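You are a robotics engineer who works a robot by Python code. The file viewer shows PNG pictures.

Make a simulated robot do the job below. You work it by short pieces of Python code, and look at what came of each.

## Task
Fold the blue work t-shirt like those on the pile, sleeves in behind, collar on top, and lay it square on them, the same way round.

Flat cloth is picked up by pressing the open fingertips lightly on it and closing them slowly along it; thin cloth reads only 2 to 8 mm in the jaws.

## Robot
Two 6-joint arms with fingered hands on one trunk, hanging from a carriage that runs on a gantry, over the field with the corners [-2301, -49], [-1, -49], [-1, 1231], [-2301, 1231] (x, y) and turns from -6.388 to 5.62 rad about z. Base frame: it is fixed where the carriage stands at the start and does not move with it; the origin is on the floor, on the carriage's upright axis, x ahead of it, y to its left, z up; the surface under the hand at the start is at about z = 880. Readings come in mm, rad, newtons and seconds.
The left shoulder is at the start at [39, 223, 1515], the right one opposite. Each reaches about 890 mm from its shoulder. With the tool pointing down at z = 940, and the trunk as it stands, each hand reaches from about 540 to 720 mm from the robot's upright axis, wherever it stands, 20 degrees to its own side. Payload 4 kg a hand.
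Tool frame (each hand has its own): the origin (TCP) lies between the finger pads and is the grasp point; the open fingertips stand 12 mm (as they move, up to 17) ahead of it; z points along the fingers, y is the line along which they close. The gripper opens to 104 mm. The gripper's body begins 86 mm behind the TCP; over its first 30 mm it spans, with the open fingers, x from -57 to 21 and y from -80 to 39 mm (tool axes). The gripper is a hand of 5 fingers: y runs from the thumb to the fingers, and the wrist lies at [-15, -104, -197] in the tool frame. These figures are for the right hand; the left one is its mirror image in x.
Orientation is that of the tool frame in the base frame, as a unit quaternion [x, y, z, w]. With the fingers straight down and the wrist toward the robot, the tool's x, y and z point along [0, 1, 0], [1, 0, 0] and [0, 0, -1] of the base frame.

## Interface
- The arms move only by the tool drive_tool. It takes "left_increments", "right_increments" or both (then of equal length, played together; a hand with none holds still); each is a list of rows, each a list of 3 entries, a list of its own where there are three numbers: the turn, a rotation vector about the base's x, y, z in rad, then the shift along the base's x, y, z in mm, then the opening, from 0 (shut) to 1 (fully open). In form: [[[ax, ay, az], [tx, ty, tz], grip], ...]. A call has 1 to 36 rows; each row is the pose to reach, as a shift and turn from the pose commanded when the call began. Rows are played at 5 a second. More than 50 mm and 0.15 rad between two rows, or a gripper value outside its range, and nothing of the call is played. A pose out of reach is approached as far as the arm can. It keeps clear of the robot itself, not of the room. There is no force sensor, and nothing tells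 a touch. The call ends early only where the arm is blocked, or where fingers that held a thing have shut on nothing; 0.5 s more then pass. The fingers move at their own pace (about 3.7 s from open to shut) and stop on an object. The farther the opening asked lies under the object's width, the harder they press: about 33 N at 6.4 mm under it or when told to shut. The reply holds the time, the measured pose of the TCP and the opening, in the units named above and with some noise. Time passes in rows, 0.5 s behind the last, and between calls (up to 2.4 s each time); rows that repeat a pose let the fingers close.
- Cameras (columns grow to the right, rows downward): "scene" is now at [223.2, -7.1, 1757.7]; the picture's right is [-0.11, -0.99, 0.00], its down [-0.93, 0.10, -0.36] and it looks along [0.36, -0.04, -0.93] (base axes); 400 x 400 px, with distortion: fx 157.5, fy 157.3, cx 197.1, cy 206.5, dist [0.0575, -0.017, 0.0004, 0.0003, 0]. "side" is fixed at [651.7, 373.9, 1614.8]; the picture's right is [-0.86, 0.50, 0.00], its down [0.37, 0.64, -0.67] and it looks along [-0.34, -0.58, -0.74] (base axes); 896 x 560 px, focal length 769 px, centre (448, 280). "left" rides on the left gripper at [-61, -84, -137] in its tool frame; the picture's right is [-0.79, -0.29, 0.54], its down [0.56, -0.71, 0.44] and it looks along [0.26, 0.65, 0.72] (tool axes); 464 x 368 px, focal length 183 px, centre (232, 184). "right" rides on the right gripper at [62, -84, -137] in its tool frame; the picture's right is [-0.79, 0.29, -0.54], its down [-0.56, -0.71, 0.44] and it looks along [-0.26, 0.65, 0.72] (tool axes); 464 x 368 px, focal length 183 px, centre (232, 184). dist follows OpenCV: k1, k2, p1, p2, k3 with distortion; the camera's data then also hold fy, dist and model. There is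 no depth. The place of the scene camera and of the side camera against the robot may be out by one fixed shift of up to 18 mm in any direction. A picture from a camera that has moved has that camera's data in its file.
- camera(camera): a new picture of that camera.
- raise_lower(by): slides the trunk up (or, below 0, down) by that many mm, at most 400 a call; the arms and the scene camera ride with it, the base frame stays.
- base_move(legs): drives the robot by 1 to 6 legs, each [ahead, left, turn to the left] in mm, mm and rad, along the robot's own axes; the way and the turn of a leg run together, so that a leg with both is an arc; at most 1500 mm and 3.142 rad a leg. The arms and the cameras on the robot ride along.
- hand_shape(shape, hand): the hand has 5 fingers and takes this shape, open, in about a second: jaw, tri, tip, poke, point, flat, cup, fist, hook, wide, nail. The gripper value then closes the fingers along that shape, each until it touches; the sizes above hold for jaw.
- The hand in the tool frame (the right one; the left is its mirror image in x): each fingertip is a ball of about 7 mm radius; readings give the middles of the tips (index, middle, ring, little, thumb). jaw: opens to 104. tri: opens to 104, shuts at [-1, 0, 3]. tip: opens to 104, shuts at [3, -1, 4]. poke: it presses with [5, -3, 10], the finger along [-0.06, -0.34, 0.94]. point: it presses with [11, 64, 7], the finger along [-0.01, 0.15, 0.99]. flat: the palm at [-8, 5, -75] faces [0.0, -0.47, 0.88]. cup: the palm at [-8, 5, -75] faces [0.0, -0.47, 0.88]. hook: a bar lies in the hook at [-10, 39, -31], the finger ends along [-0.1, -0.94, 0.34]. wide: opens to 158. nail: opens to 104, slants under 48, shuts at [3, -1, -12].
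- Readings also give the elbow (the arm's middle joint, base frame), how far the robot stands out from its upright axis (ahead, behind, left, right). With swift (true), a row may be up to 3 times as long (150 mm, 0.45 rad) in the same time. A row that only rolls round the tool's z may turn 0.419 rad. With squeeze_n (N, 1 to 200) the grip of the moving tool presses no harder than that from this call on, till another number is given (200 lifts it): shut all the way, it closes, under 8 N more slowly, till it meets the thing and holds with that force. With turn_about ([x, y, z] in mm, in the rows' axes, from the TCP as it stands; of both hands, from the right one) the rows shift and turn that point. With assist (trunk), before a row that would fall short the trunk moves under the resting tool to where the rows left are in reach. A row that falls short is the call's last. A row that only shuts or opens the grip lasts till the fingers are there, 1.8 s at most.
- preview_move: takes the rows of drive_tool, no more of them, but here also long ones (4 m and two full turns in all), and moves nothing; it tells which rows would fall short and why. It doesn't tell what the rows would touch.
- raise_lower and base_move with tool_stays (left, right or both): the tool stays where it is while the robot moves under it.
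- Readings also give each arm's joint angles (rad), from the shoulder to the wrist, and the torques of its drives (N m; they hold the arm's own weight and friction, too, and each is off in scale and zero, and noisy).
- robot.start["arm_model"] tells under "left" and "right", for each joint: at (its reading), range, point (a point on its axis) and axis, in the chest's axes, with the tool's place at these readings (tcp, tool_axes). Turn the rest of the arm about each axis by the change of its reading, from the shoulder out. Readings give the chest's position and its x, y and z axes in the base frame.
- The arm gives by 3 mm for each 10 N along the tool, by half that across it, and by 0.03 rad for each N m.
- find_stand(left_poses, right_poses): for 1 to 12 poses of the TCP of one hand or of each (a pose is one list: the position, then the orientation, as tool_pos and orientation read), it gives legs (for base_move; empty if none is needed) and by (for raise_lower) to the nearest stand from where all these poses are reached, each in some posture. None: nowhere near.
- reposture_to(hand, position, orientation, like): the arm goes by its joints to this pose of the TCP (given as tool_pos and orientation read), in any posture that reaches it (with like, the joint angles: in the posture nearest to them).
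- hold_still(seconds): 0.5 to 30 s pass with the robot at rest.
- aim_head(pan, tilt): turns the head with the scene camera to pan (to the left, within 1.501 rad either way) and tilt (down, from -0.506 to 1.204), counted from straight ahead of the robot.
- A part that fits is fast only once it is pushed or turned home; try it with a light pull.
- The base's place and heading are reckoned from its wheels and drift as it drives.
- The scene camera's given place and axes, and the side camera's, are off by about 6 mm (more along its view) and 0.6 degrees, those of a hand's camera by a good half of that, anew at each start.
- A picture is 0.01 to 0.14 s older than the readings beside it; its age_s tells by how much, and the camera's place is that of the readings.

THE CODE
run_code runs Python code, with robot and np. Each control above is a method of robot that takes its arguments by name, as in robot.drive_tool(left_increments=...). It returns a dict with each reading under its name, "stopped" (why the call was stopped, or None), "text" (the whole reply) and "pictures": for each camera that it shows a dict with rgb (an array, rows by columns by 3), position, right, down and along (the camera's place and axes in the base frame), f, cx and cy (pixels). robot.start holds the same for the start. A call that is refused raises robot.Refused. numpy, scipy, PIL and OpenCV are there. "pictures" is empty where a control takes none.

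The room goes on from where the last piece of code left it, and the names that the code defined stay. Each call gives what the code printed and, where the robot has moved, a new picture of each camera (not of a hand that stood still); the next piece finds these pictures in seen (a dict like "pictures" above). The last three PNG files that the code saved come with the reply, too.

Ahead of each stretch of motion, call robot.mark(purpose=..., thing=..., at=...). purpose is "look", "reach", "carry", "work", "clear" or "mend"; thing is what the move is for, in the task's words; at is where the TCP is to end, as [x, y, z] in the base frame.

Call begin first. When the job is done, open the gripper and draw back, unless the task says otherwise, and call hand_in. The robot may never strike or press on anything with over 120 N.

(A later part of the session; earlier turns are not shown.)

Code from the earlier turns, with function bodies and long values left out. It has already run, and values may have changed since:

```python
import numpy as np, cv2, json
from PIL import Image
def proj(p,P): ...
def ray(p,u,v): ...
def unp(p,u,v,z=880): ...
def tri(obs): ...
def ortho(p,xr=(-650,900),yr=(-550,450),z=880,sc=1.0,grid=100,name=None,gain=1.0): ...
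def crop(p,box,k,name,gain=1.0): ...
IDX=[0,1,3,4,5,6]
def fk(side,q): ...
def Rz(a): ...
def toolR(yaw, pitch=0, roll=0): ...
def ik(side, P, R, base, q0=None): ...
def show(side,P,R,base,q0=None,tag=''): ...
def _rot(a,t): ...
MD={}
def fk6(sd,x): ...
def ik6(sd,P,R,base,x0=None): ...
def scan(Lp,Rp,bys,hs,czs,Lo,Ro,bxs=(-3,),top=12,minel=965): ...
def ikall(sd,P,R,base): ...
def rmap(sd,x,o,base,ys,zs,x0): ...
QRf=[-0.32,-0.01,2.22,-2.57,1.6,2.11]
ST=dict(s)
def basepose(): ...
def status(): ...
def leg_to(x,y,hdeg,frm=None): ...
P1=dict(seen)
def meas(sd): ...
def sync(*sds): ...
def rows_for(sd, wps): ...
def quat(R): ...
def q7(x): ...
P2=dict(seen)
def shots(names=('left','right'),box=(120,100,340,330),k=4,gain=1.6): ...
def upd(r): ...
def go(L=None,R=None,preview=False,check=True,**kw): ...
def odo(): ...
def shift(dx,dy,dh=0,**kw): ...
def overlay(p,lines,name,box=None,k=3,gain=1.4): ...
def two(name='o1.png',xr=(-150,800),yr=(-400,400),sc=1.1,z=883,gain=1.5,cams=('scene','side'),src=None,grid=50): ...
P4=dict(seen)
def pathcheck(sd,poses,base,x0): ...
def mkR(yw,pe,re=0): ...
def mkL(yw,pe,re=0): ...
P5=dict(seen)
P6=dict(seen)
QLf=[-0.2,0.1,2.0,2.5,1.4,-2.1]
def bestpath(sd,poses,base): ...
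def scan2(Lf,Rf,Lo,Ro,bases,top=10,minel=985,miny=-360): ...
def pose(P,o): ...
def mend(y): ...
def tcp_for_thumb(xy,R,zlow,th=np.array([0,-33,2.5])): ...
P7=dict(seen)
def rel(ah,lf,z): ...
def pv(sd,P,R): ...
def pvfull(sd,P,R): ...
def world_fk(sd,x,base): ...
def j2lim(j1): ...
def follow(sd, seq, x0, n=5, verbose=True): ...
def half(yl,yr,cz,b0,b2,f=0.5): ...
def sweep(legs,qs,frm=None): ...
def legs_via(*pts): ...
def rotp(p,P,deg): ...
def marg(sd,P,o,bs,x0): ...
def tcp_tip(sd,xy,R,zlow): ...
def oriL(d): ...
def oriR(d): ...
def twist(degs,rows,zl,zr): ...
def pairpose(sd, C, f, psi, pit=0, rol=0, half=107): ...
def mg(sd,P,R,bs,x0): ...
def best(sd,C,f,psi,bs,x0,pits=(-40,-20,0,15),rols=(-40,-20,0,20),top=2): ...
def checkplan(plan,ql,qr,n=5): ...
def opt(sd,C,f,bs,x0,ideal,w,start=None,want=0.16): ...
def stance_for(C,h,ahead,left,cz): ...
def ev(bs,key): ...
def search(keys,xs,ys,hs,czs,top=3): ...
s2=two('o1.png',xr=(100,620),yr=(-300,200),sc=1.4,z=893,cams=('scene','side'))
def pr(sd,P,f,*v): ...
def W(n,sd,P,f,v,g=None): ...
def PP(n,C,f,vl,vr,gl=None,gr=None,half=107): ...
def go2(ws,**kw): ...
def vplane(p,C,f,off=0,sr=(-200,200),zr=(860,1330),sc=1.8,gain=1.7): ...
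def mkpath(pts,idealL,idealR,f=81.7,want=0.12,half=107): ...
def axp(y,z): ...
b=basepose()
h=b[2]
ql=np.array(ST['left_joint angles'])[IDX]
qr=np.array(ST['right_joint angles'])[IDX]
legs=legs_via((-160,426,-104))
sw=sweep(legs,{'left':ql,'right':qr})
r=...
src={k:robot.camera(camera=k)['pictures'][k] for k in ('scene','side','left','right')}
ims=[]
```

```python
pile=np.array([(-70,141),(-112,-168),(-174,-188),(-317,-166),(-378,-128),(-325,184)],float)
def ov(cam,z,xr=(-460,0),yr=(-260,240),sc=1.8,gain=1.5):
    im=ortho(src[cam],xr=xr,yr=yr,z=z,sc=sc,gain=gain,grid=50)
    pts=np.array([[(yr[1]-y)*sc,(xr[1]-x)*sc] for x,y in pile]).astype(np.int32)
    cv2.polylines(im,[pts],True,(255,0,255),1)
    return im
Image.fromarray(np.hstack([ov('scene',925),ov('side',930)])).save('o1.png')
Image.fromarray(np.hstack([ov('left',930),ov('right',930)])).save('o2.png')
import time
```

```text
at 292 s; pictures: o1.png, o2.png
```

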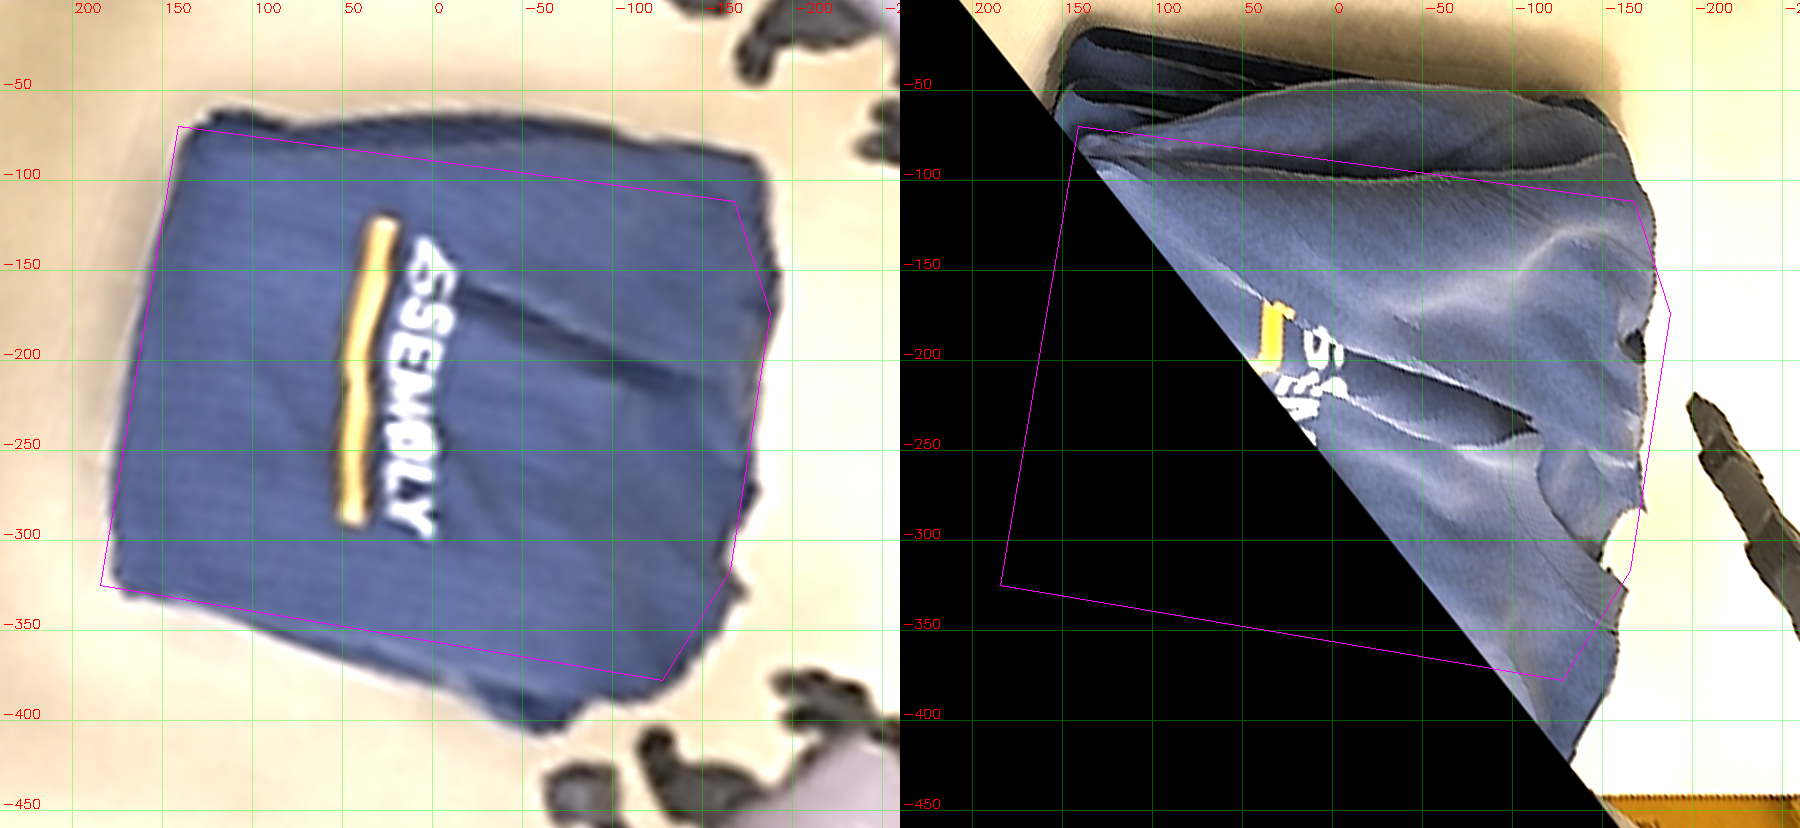

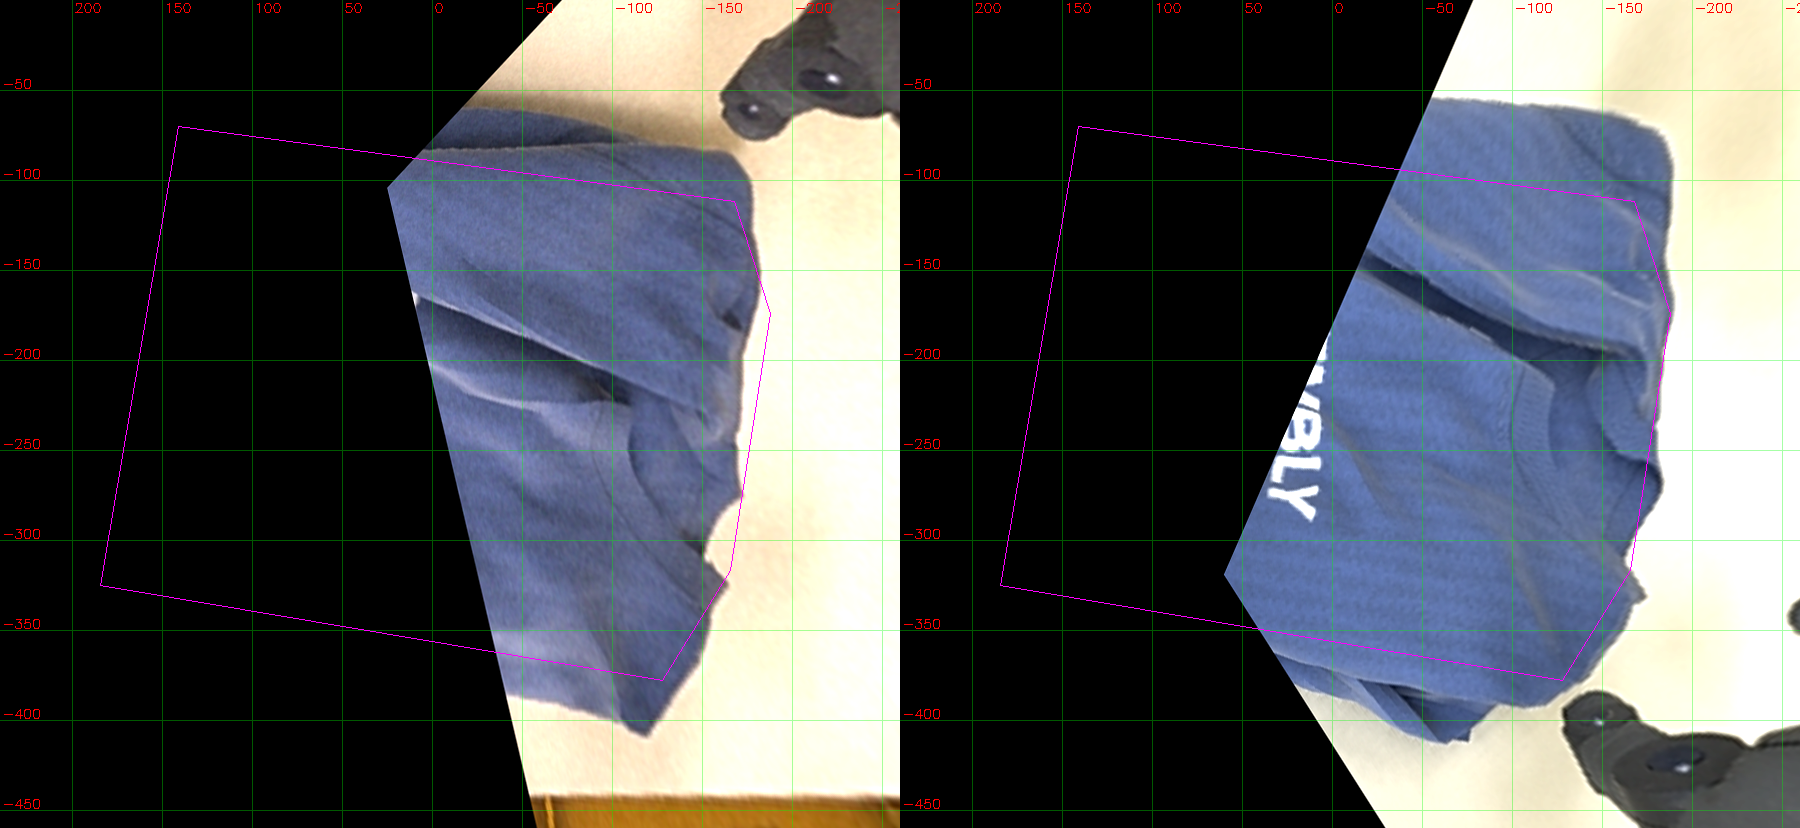

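```python
S_,L_,R_=src['side'],src['left'],src['right']
print('tip -x',tri([(S_,835,110),(L_,346,137.5),(R_,198.5,214)]))
print('back pt',tri([(S_,808.3,116),(L_,326,157.5),(R_,176,186)]))
print('notch',tri([(S_,766.7,136),(L_,299,201.5)]))
print('neck front',tri([(S_,819.3,148.3),(L_,351.5,191)]))
crop(S_,(690,90,896,300),5,'sd.png',1.7)
crop(L_,(250,90,464,368),4,'l.png',2.0)
p0=robot.start['pictures']
Image.fromarray(np.hstack([ortho(p0['scene'],xr=(-520,900),yr=(-450,350),sc=0.7,z=883,gain=1.3),ortho(p0['side'],xr=(-520,900),yr=(-450,350),sc=0.7,z=883,gain=1.3)])).save('o1.png')
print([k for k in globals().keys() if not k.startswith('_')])
```

```text
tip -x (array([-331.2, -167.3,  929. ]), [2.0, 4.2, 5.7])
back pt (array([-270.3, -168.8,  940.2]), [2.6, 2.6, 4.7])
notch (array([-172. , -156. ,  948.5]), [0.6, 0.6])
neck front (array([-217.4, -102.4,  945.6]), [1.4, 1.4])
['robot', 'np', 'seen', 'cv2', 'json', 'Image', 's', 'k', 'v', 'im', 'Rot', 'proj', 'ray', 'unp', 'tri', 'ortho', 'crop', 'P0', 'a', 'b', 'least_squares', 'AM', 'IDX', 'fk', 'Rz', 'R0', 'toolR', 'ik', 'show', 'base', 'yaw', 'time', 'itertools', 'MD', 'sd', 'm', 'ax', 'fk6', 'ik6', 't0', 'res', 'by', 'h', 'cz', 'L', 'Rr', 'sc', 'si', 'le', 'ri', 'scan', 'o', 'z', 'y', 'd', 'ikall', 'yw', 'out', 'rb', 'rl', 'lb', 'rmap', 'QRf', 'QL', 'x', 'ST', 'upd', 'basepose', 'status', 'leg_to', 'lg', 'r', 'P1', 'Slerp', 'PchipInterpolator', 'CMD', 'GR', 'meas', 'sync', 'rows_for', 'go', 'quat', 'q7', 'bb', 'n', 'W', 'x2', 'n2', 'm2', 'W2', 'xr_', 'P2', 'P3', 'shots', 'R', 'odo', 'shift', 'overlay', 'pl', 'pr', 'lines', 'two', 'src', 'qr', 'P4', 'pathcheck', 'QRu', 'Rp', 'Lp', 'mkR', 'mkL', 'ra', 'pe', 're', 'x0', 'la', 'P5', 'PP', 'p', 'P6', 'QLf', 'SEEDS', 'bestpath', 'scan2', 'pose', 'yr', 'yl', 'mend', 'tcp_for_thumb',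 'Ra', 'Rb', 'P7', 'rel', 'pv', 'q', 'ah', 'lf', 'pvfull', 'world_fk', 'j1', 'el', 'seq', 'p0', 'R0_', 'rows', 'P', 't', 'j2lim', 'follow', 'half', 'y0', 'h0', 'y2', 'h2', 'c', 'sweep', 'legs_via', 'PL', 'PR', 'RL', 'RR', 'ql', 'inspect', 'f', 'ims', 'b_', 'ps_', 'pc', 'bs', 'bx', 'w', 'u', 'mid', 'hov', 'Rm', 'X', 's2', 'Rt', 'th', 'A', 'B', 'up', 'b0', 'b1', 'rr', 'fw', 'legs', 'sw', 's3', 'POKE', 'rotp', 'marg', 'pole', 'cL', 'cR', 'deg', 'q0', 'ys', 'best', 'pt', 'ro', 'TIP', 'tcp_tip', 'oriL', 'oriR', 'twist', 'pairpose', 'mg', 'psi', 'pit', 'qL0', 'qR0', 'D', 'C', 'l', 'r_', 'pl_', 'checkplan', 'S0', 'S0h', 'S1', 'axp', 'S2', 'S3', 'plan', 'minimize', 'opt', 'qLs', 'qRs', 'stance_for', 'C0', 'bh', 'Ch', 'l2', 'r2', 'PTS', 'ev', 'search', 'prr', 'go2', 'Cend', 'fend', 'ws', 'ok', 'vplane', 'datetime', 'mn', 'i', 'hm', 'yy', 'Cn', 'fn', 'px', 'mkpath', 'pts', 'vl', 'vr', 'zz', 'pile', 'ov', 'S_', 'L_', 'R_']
at 292 s; pictures: sd.png, l.png, o1.png
```

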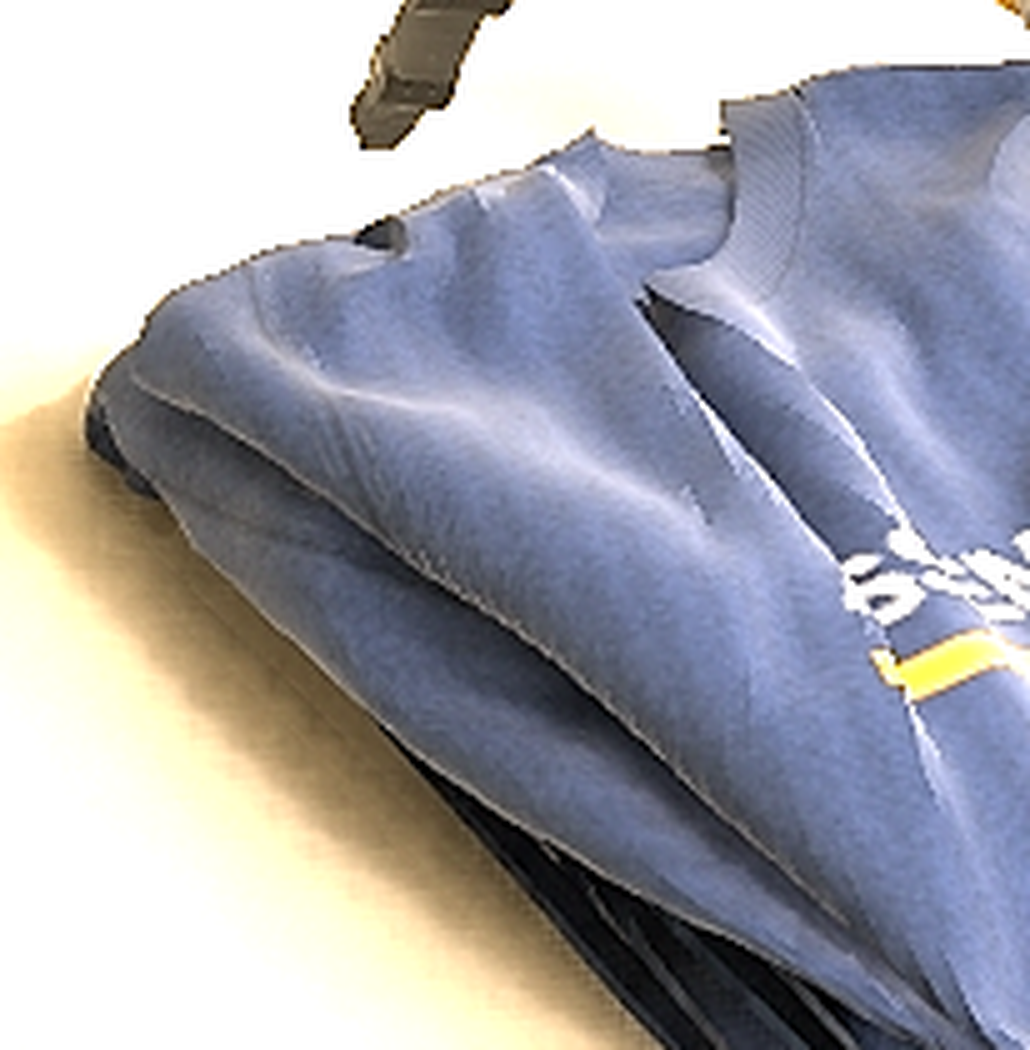

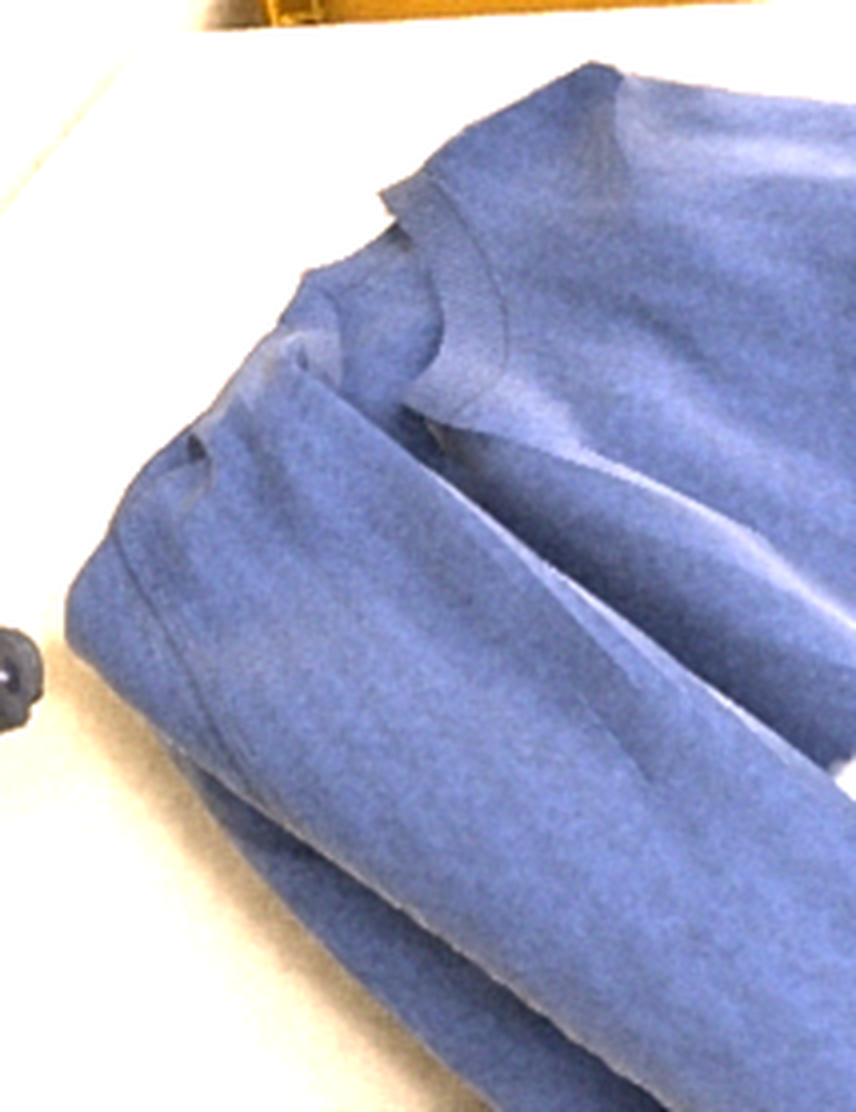

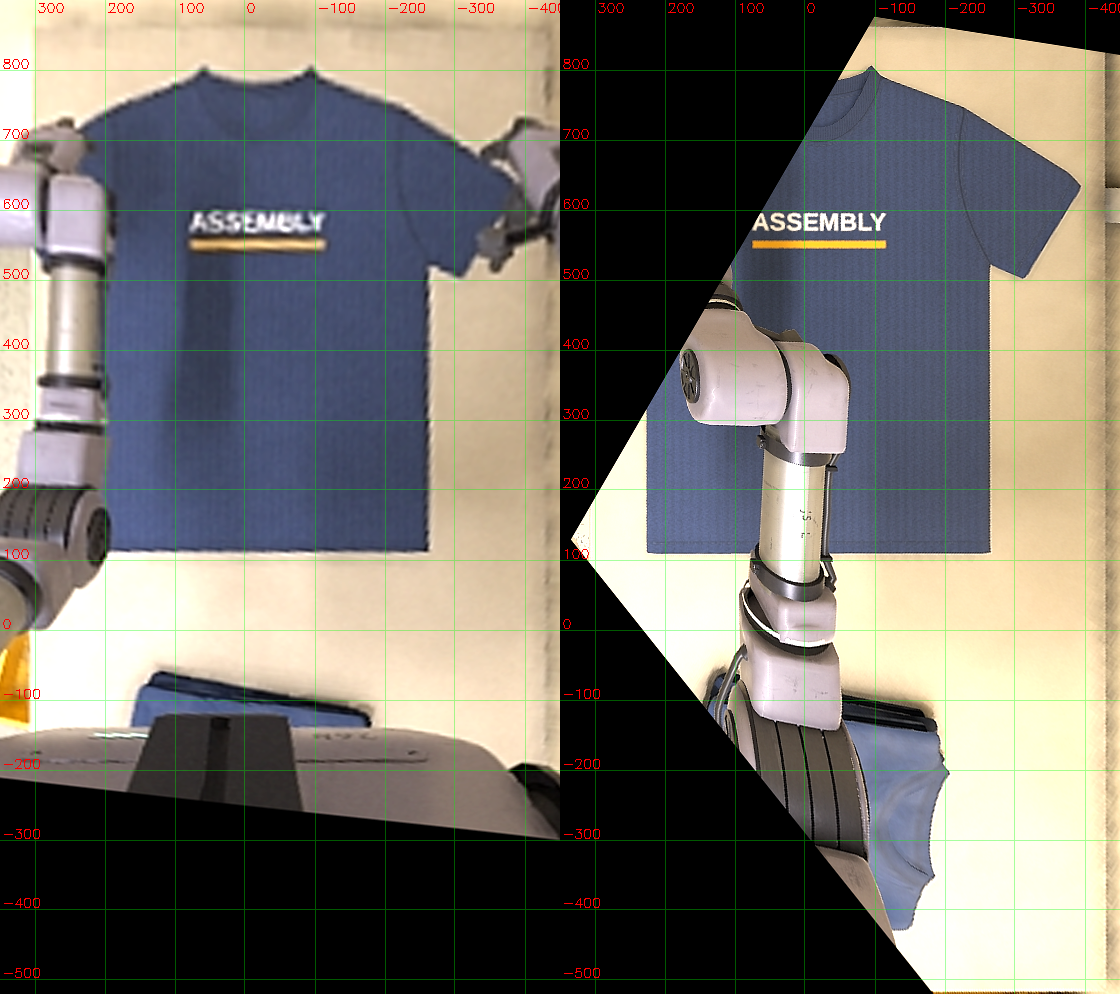

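```python
for n_ in ['P1','P2','P3','P4','P5','P6','P7','s','s2','s3','pl','pl_','p0','pc','px']:
    v_=globals().get(n_)
    print(n_,type(v_),list(v_.keys())[:6] if isinstance(v_,dict) else '')
import os,glob
print(sorted([(round(os.path.getmtime(f_)-time.time()),f_) for f_ in glob.glob('*.png')]))
```

```text
P1 <class 'dict'> ['scene', 'right', 'left', 'side']
P2 <class 'dict'> ['scene', 'right', 'left', 'side']
P3 <class 'dict'> ['left', 'right', 'scene']
P4 <class 'dict'> ['scene', 'right', 'left', 'side']
P5 <class 'dict'> ['scene', 'right', 'left', 'side']
P6 <class 'dict'> ['scene', 'right', 'left', 'side']
P7 <class 'dict'> ['scene', 'right', 'left', 'side']
s <class 'dict'> ['stopped', 'text', 't', 'left_tool_pos', 'left_orientation', 'left_opening']
s2 <class 'dict'> ['scene', 'side']
s3 <class 'dict'> ['left', 'right']
pl <class 'dict'> ['position', 'right', 'down', 'along', 'f', 'cx']
pl_ <class 'numpy.ndarray'> 
p0 <class 'dict'> ['scene', 'right', 'left', 'side']
pc <class 'dict'> ['position', 'right', 'down', 'along', 'f', 'cx']
px <class 'tuple'> 
[(-6142, 'scene0.png'), (-6142, 'side0.png'), (-4275, 'c3.png'), (-4198, 'c2.png'), (-3286, 'c1.png'), (-656, 'scene.png'), (-655, 'r.png'), (-431, 'side.png'), (-392, 'hands.png'), (-392, 'sc.png'), (-378, 'o2.png'), (-157, 'l.png'), (-157, 'sd.png'), (-156, 'o1.png')]
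at 292 s; pictures: none, as the robot has not moved
```

```python
ims=[]
for D_ in [P1,P2,P4,P5,P6,P7,s2]:
    a_=np.array(Image.fromarray(D_['side']['rgb']).resize((560,350)));b2=np.array(Image.fromarray(D_['scene']['rgb']).resize((350,350)))
    ims.append(np.hstack([a_,b2]));print(D_['scene']['position'].round(),D_['scene']['right'].round(2))
ims.append(ims[0]*0)
Image.fromarray(np.vstack([np.hstack(ims[i:i+2]) for i in range(0,8,2)])).save('hist.png')
for sd in ('left','right'): print(MD[sd][5].round(2).tolist(), MD[sd][0].round().tolist())
```

```text
[ 134.  180. 1758.] [-0.83 -0.55  0.  ]
[ 134.  180. 1758.] [-0.83 -0.55  0.  ]
[ 138.  -20. 1620.] [-0.83 -0.56  0.  ]
[  93.  176. 1660.] [-0.93 -0.37  0.  ]
[  94.  176. 1660.] [-0.93 -0.37  0.  ]
[-267.  140. 1660.] [-1.   -0.07  0.  ]
[ -27.   92. 1692.] [-0.87 -0.49  0.  ]
[[-1.15, 2.97], [-0.4, 2.57], [0.03, 2.51], [-2.86, 2.86], [-2.01, 2.01], [-3.0, 3.0]] [[40.0, 152.0, 0.0], [40.0, 223.0, 0.0], [174.0, 171.0, -314.0], [274.0, 162.0, -342.0], [486.0, 215.0, -337.0], [519.0, 215.0, -381.0]]
[[-1.15, 2.97], [-0.4, 2.57], [0.03, 2.51], [-2.86, 2.86], [-2.01, 2.01], [-3.0, 3.0]] [[40.0, -152.0, 0.0], [40.0, -223.0, 0.0], [123.0, -377.0, -298.0], [225.0, -378.0, -282.0], [409.0, -290.0, -201.0], [442.0, -290.0, -245.0]]
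at 292 s; pictures: hist.png
```

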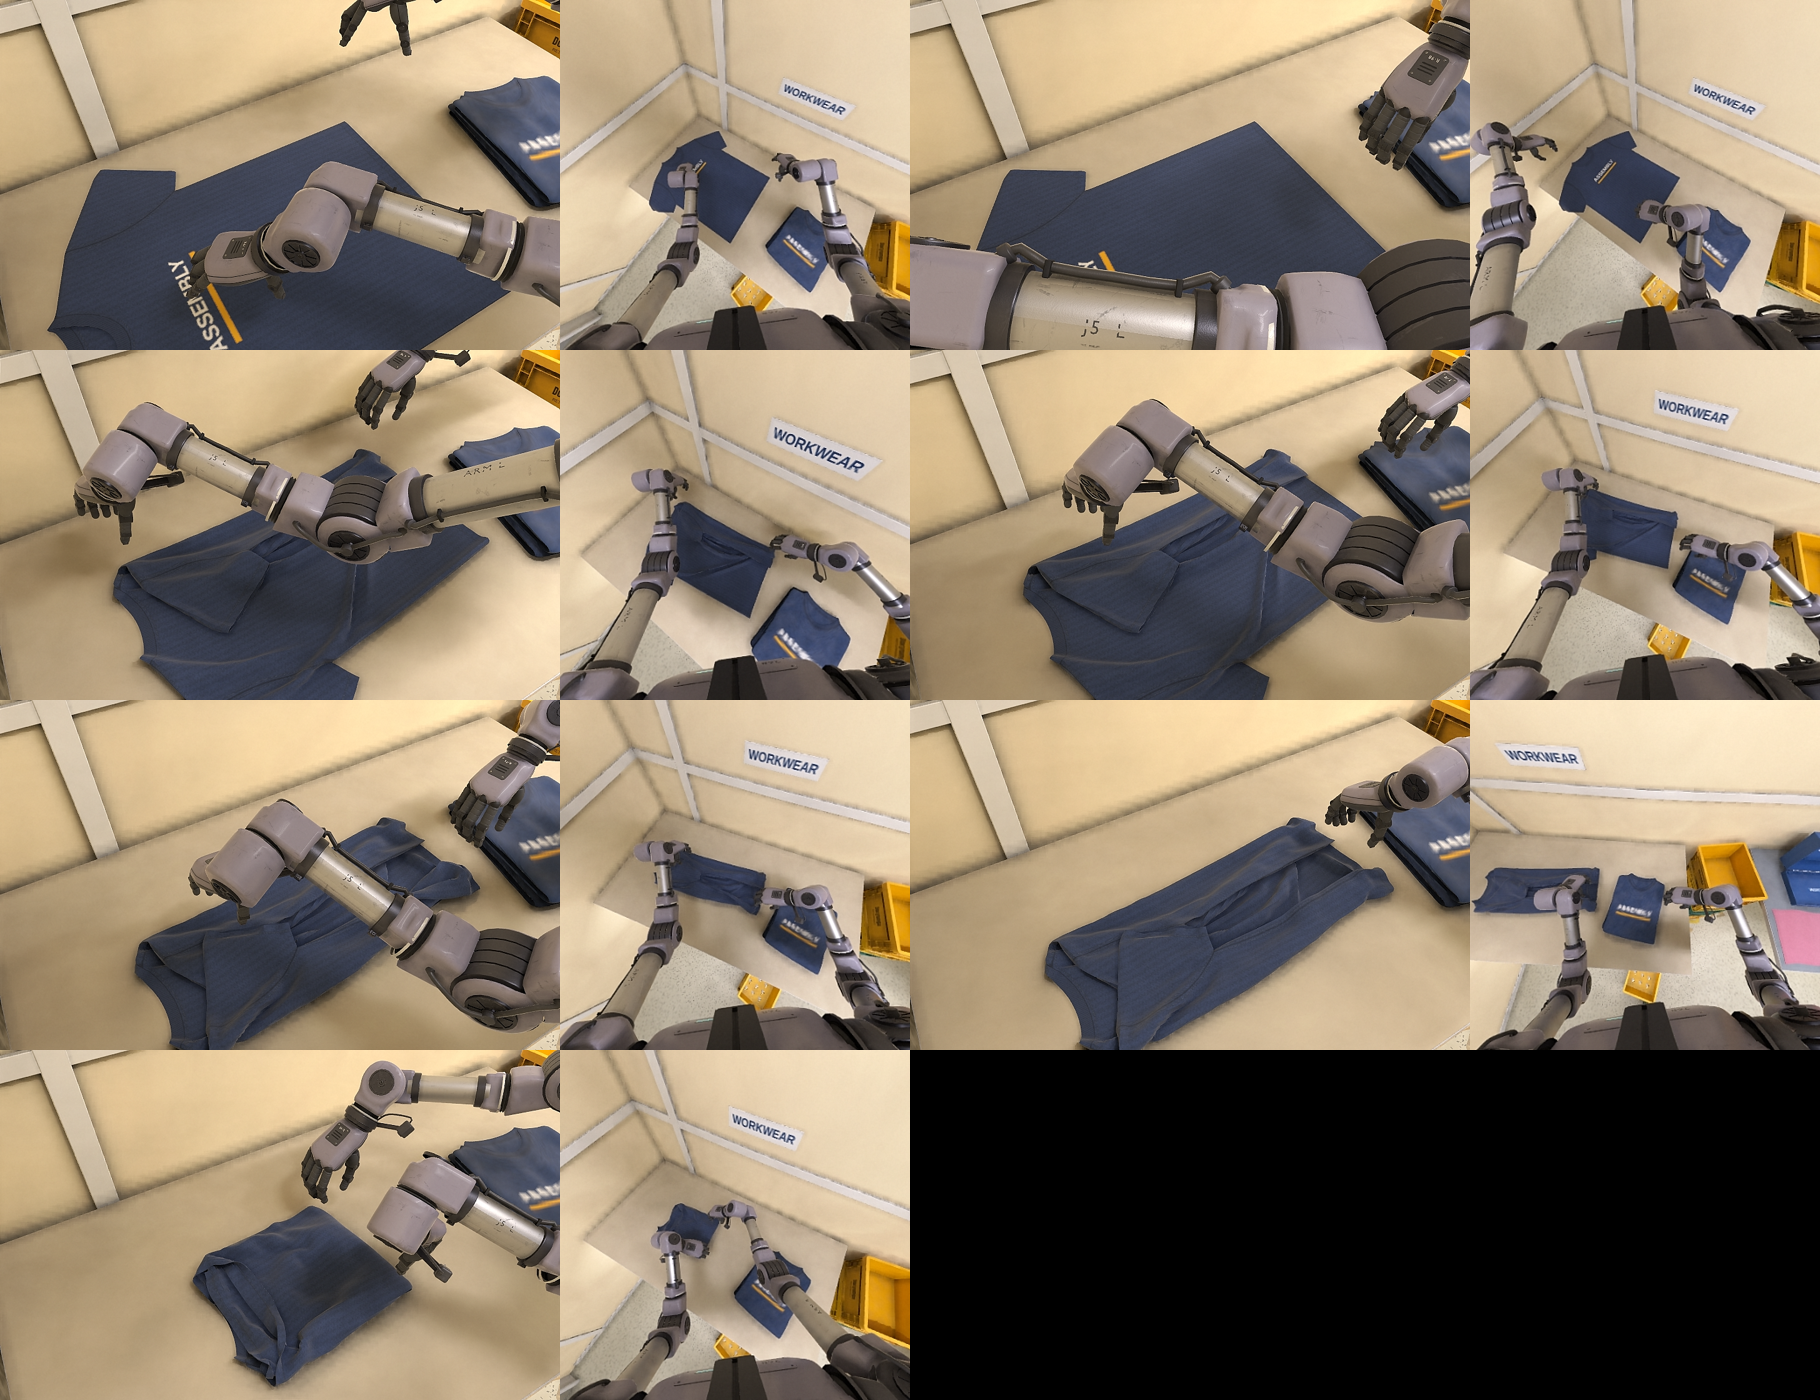

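```python
print('collar seam',tri([(S_,799,123),(L_,323.8,176.3)]))
print('armhole top',tri([(S_,741,143),(L_,279,222)]))
ql=np.array(ST['left_joint angles'])[IDX];qr=np.array(ST['right_joint angles'])[IDX]
Rseq=[([-203,-157,942],(-78,0,0)),([-215,-90,1110],(-65,0,0)),([-220,0,1170],(-60,0,0)),([-160,-140,1030],(-60,0,0)),([-122,-168,945],(-60,0,0))]
Lsets={'a':[([-80,-100,928],(-170,15,0)),([-170,-70,940],(-175,35,0))],'b':[([-80,-100,928],(-140,15,-10)),([-170,-70,940],(-150,30,-20))]}
out=[]
for bx_ in (-140,-100,-60,-20):
  for by_ in (360,400,440):
    for h_ in (-115,-105,-95,-85):
        bs=(bx_,by_,h_,1449)
        x=qr.copy();mr=[]
        for P,o in Rseq:
            m,x,W_=mg('right',P,toolR(*o),bs,x);mr.append(round(m,2))
        ml=[]
        for k_ in 'ab':
            x=ql.copy()
            for P,o in Lsets[k_]:
                m,x,W_=mg('left',P,toolR(*o),bs,x);ml.append(round(m,2))
        out.append((min(min(mr),max(min(ml[:2]),min(ml[2:]))),bs,mr,ml))
out.sort(key=lambda t:-t[0])
for o in out[:14]: print(o)
crop(R_,(100,230,240,368),7,'r.png',2.0)
```

```text
collar seam (array([-218.4, -142.5,  960.3]), [1.9, 1.9])
armhole top (array([-129. , -162.7,  949.2]), [1.2, 1.2])
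(np.float64(-0.4), (-20, 400, -95, 1449), [np.float64(-0.4), np.float64(0.21), np.float64(0.04), np.float64(0.08), np.float64(0.03)], [np.float64(-0.2), np.float64(-0.27), np.float64(-0.37), np.float64(-0.41)])
(np.float64(-0.4), (-20, 440, -95, 1449), [np.float64(-0.4), np.float64(0.18), np.float64(0.12), np.float64(0.08), np.float64(0.04)], [np.float64(-0.05), np.float64(-0.11), np.float64(-0.27), np.float64(-0.33)])
(np.float64(-0.42), (-20, 360, -95, 1449), [np.float64(-0.38), np.float64(0.16), np.float64(-0.42), np.float64(0.09), np.float64(0.02)], [np.float64(-0.3), np.float64(-0.36), np.float64(-0.49), np.float64(-0.7)])
(np.float64(-0.59), (-60, 440, -85, 1449), [np.float64(-0.41), np.float64(0.04), np.float64(-0.59), np.float64(0.11), np.float64(0.04)], [np.float64(-0.12), np.float64(-0.15), np.float64(-0.39), np.float64(-0.41)])
(np.float64(-0.64), (-20, 360, -105, 1449), [np.float64(-0.64), np.float64(0.07), np.float64(0.07), np.float64(-0.44), np.float64(-0.52)], [np.float64(0.03), np.float64(-0.07), np.float64(-0.18), np.float64(-0.28)])
(np.float64(-0.64), (-20, 440, -105, 1449), [np.float64(-0.64), np.float64(0.02), np.float64(0.14), np.float64(-0.4), np.float64(-0.36)], [np.float64(0.21), np.float64(0.11), np.float64(0.04), np.float64(-0.06)])
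(np.float64(-0.65), (-20, 400, -105, 1449), [np.float64(-0.65), np.float64(0.04), np.float64(0.1), np.float64(-0.43), np.float64(-0.47)], [np.float64(0.13), np.float64(0.03), np.float64(-0.06), np.float64(-0.16)])
(np.float64(-0.68), (-60, 440, -95, 1449), [np.float64(-0.68), np.float64(0.06), np.float64(0.15), np.float64(-0.36), np.float64(-0.42)], [np.float64(0.08), np.float64(-0.0), np.float64(-0.11), np.float64(-0.19)])
(np.float64(-0.68), (-20, 440, -85, 1449), [np.float64(0.06), np.float64(0.03), np.float64(-0.68), np.float64(0.21), np.float64(0.14)], [np.float64(-0.22), np.float64(-0.2), np.float64(-0.77), np.float64(-0.91)])
(np.float64(-0.69), (-60, 360, -95, 1449), [np.float64(-0.69), np.float64(0.1), np.float64(0.05), np.float64(-0.39), np.float64(-0.53)], [np.float64(-0.11), np.float64(-0.19), np.float64(-0.27), np.float64(-0.36)])
(np.float64(-0.69), (-60, 400, -95, 1449), [np.float64(-0.69), np.float64(0.08), np.float64(0.12), np.float64(-0.38), np.float64(-0.49)], [np.float64(-0.03), np.float64(-0.11), np.float64(-0.18), np.float64(-0.27)])
(np.float64(-0.71), (-100, 440, -85, 1449), [np.float64(-0.71), np.float64(0.08), np.float64(-0.41), np.float64(0.0), np.float64(-0.44)], [np.float64(0.01), np.float64(-0.05), np.float64(-0.24), np.float64(-0.3)])
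(np.float64(-0.73), (-100, 400, -85, 1449), [np.float64(-0.73), np.float64(0.04), np.float64(-0.54), np.float64(-0.33), np.float64(-0.51)], [np.float64(-0.15), np.float64(-0.24), np.float64(-0.3), np.float64(-0.37)])
(np.float64(-0.75), (-100, 360, -85, 1449), [np.float64(-0.75), np.float64(0.0), np.float64(-0.68), np.float64(-0.37), np.float64(-0.57)], [np.float64(-0.24), np.float64(-0.3), np.float64(-0.37), np.float64(-0.41)])
at 292 s; pictures: r.png
```

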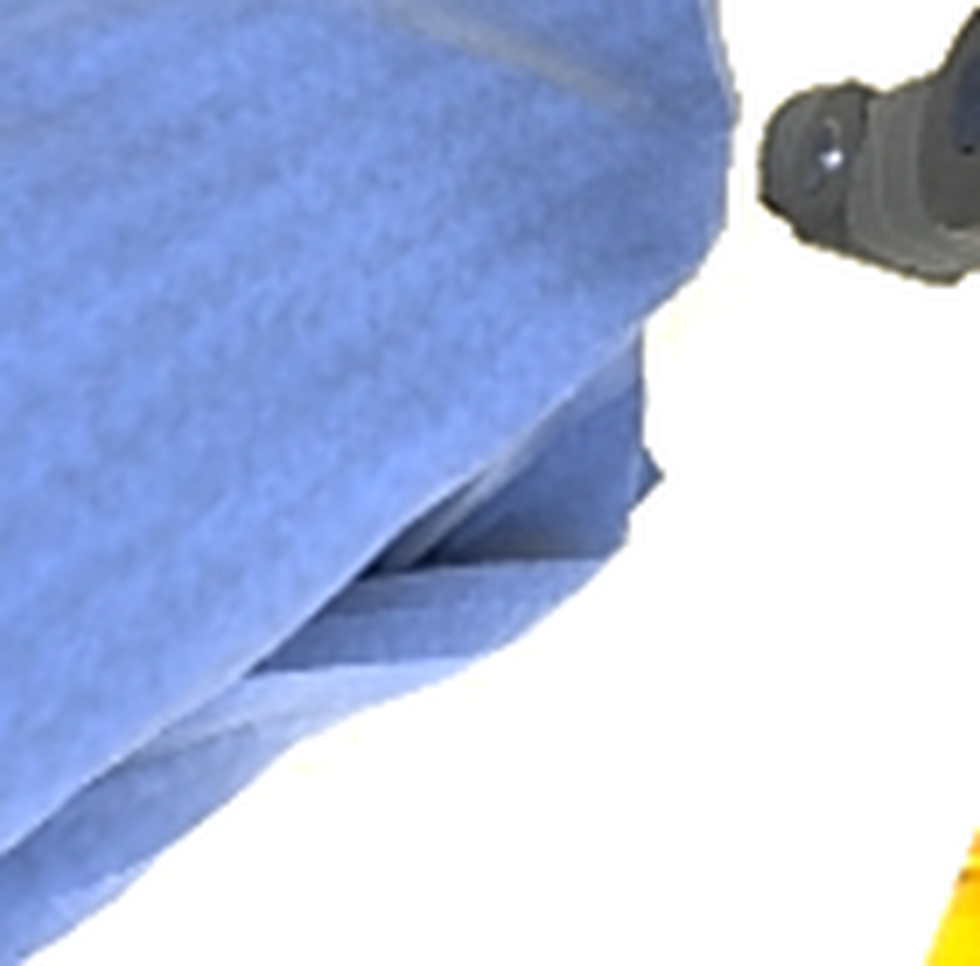

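```python
print(QLf,QRf)
bs=(-60,440,-95,1449)
for P,o in Lsets['a']+Lsets['b']:
    print(P,o,[(x.round(2).tolist(),round(m,2)) for x,m,W_ in ikall('left',P,toolR(*o),bs)])
for o in [(-78,0,0),(-65,0,0),(-55,0,0),(-65,0,10),(-65,10,0),(-65,-10,0),(-65,0,-10)]:
    print(o,[(x.round(2).tolist(),round(m,2)) for x,m,W_ in ikall('right',[-203,-157,942],toolR(*o),bs)])
```

```text
[-0.2, 0.1, 2.0, 2.5, 1.4, -2.1] [-0.32, -0.01, 2.22, -2.57, 1.6, 2.11]
[-80, -100, 928] (-170, 15, 0) [([0.4, -0.18, 1.23, 0.7, -1.36, -1.32], np.float64(0.22)), ([0.43, -0.02, 0.89, -2.21, 1.2, 1.53], np.float64(0.39))]
[-170, -70, 940] (-175, 35, 0) [([0.39, -0.22, 1.11, 1.06, -1.3, -1.54], np.float64(0.18)), ([0.43, -0.13, 0.67, -1.87, 1.18, 1.18], np.float64(0.28))]
[-80, -100, 928] (-140, 15, -10) [([0.24, -0.25, 1.42, 0.52, -1.1, -0.82], np.float64(0.15)), ([0.26, -0.04, 1.13, -2.29, 0.94, 2.07], np.float64(0.36))]
[-170, -70, 940] (-150, 30, -20) [([0.23, -0.29, 1.32, 0.86, -1.07, -0.99], np.float64(0.11)), ([0.26, -0.16, 0.93, -1.94, 0.93, 1.76], np.float64(0.24))]
(-78, 0, 0) [([0.41, -0.31, 1.2, -0.15, -0.99, -0.22], np.float64(0.09))]
(-65, 0, 0) [([0.44, -0.26, 1.2, 0.05, -1.07, -0.49], np.float64(0.14)), ([0.45, -0.02, 1.11, -2.8, 1.01, 2.52], np.float64(0.06))]
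(-55, 0, 0) [([0.48, -0.23, 1.17, 0.19, -1.14, -0.68], np.float64(0.17)), ([0.49, 0.0, 1.02, -2.67, 1.04, 2.3], np.float64(0.19))]
(-65, 0, 10) [([0.49, -0.19, 1.15, 0.27, -1.14, -0.47], np.float64(0.21)), ([0.5, 0.03, 0.97, -2.59, 1.03, 2.49], np.float64(0.27))]
(-65, 10, 0) [([0.34, -0.24, 1.31, 0.19, -0.94, -0.58], np.float64(0.16)), ([0.35, 0.01, 1.16, -2.62, 0.83, 2.4], np.float64(0.25))]
(-65, -10, 0) [([0.56, -0.28, 1.03, -0.05, -1.17, -0.42], np.float64(0.12))]
(-65, 0, -10) [([0.39, -0.34, 1.21, -0.17, -0.97, -0.5], np.float64(0.07))]
at 292 s; pictures: none, as the robot has not moved
```

```python
lg=legs_via((-60,440,-95))
print(sweep(lg,{'left':ql,'right':qr}))
robot.mark(purpose='mend',thing='blue work t-shirt, rolled shoulder',at=[-207,-112,1065])
r=upd(robot.base_move(legs=lg));sync();status()
src={k:robot.camera(camera=k)['pictures'][k] for k in ('scene','side','left','right')}
Image.fromarray(np.hstack([ov('left',945),ov('right',945)])).save('o2.png')
```

```text
[(-60, 440, np.float64(-95.0), 'miny', -215, 'maxx', 230)]
left [84.4, -120.2, 1065.3] open 46.8 q [ 0.225 -0.058  1.909  0.237 -1.405 -0.246] elbow [127.0, 277.0, 1121.0] tq [11.99 -2.1   8.86 -0.35  0.79 -0.01]
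right [-206.0, -112.0, 1064.8] open 45.4 q [ 0.335  0.065  1.6   -2.608  1.29   2.651] elbow [-323.0, 283.0, 1135.0] tq [19.64 -0.23  5.59  1.51 -0.68 -0.03]
base [-61.4, 439.6, -1.664] chest [-61.6, 441.5, 1449.0] t 293.7
at 294 s; pictures: scene, right, left, side, o2.png
```

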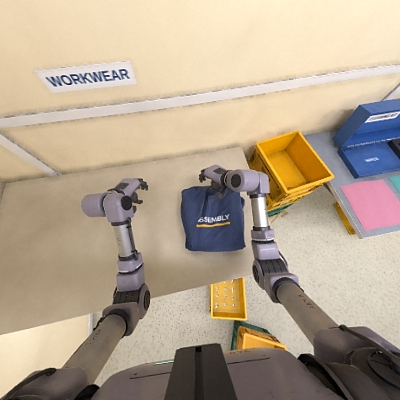

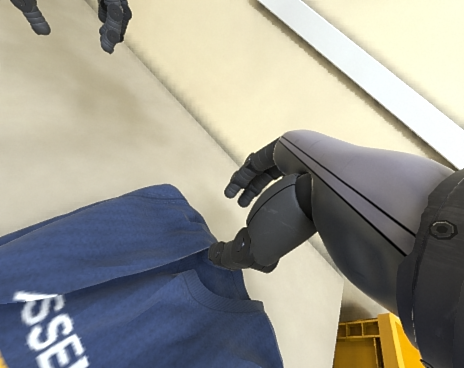

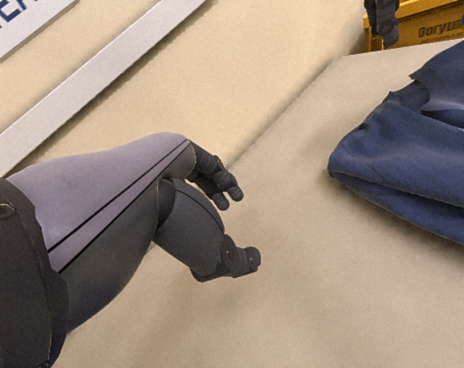

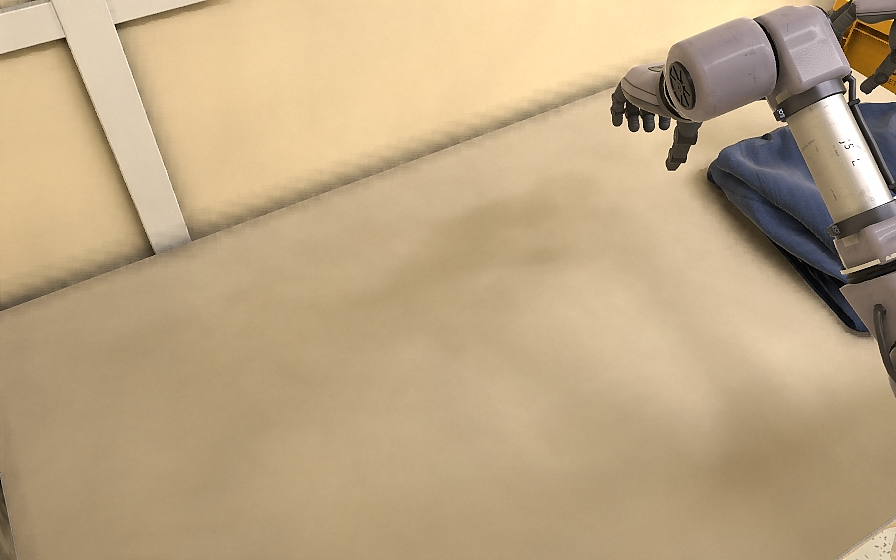

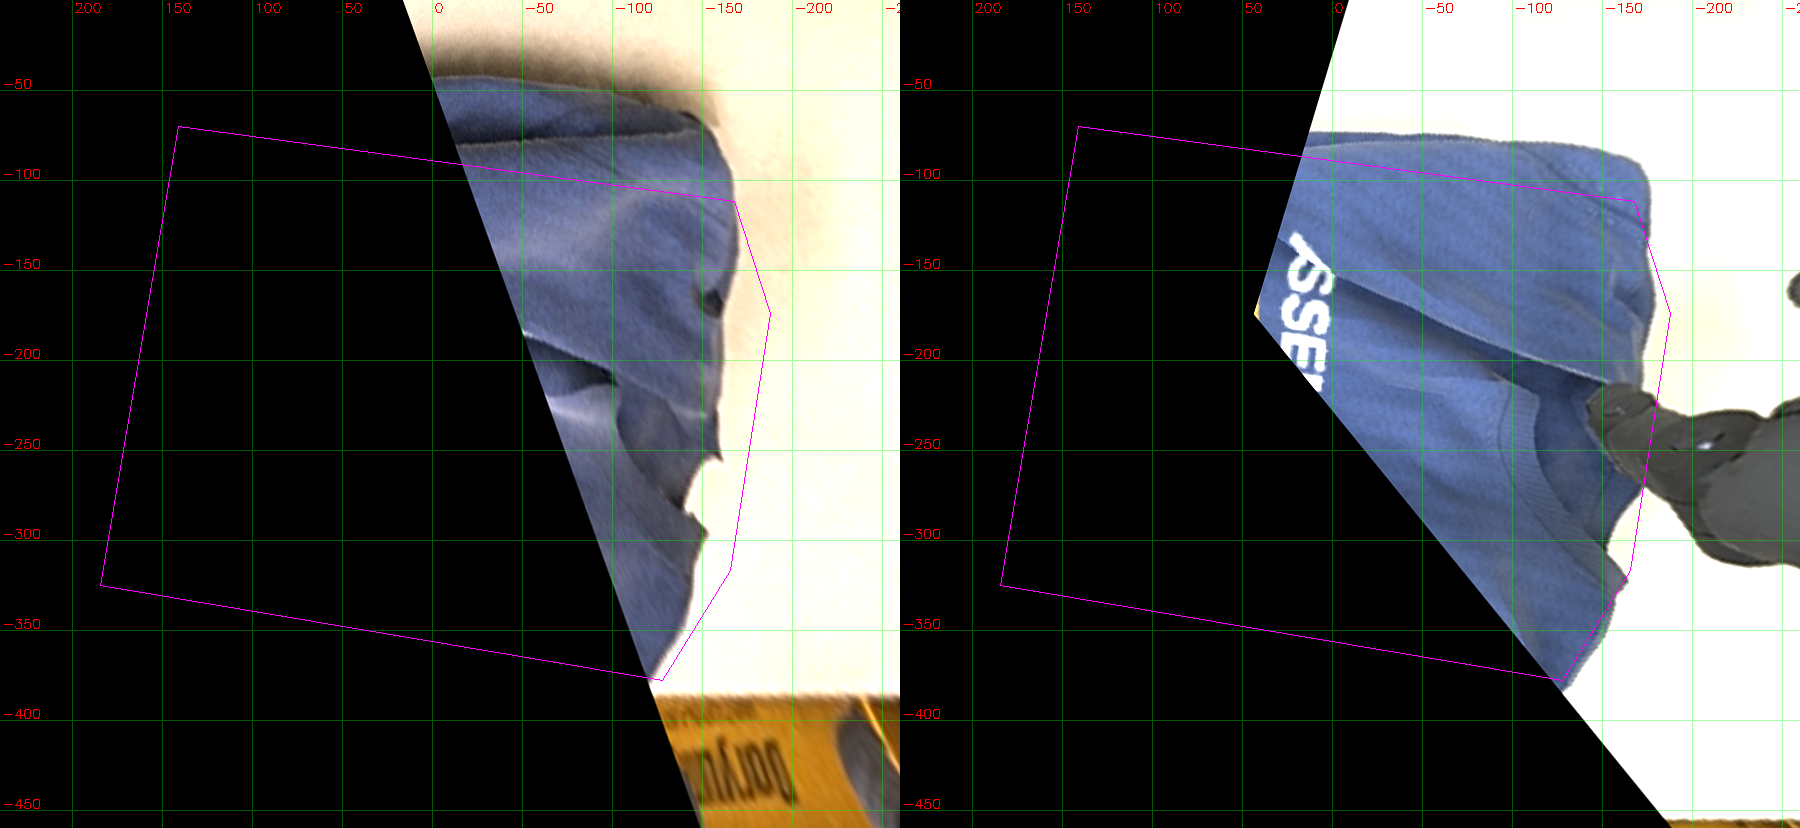

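```python
Rp_=toolR(-70,0,9)
robot.mark(purpose='mend',thing='blue work t-shirt, rolled shoulder',at=[-194,-157,950])
r=go(R=[(5,[-194,-157,985],Rp_,0.45),(9,[-194,-157,950],Rp_,0.45),(18,[-194,-157,949],Rp_,0.0),(21,[-194,-157,949],Rp_,0.0)])
if r:
    status();shots(('right',),box=(130,130,330,330),k=5,gain=1.8)
    crop(robot.camera(camera='left')['pictures']['left'],(300,20,464,240),4,'l.png',1.8)
```

```text
STOPPED: stopped in row 19 (right hand): the held thing left the tool; the commanded pose is now the measured one
right cmd [-194. -157.  949.] meas-cmd [ 0.2 -0.3  0. ] rot err [ 0.001 -0.001 -0.002] open 0.0
left [84.5, -120.3, 1065.3] open 46.8 q [ 0.225 -0.058  1.909  0.237 -1.405 -0.246] elbow [127.0, 277.0, 1121.0] tq [11.72 -1.89  9.02 -0.45  0.79  0.03]
right [-193.8, -157.3, 949.0] open 0.0 q [ 0.478 -0.007  1.051 -2.7    1.019  2.621] elbow [-302.0, 237.0, 1157.0] tq [22.35 -1.32  6.18  1.68 -0.42 -0.05]
base [-60.9, 439.6, -1.664] chest [-61.5, 441.5, 1449.0] t 299.8
at 301 s; pictures: scene, right, side, hands.png, l.png
```

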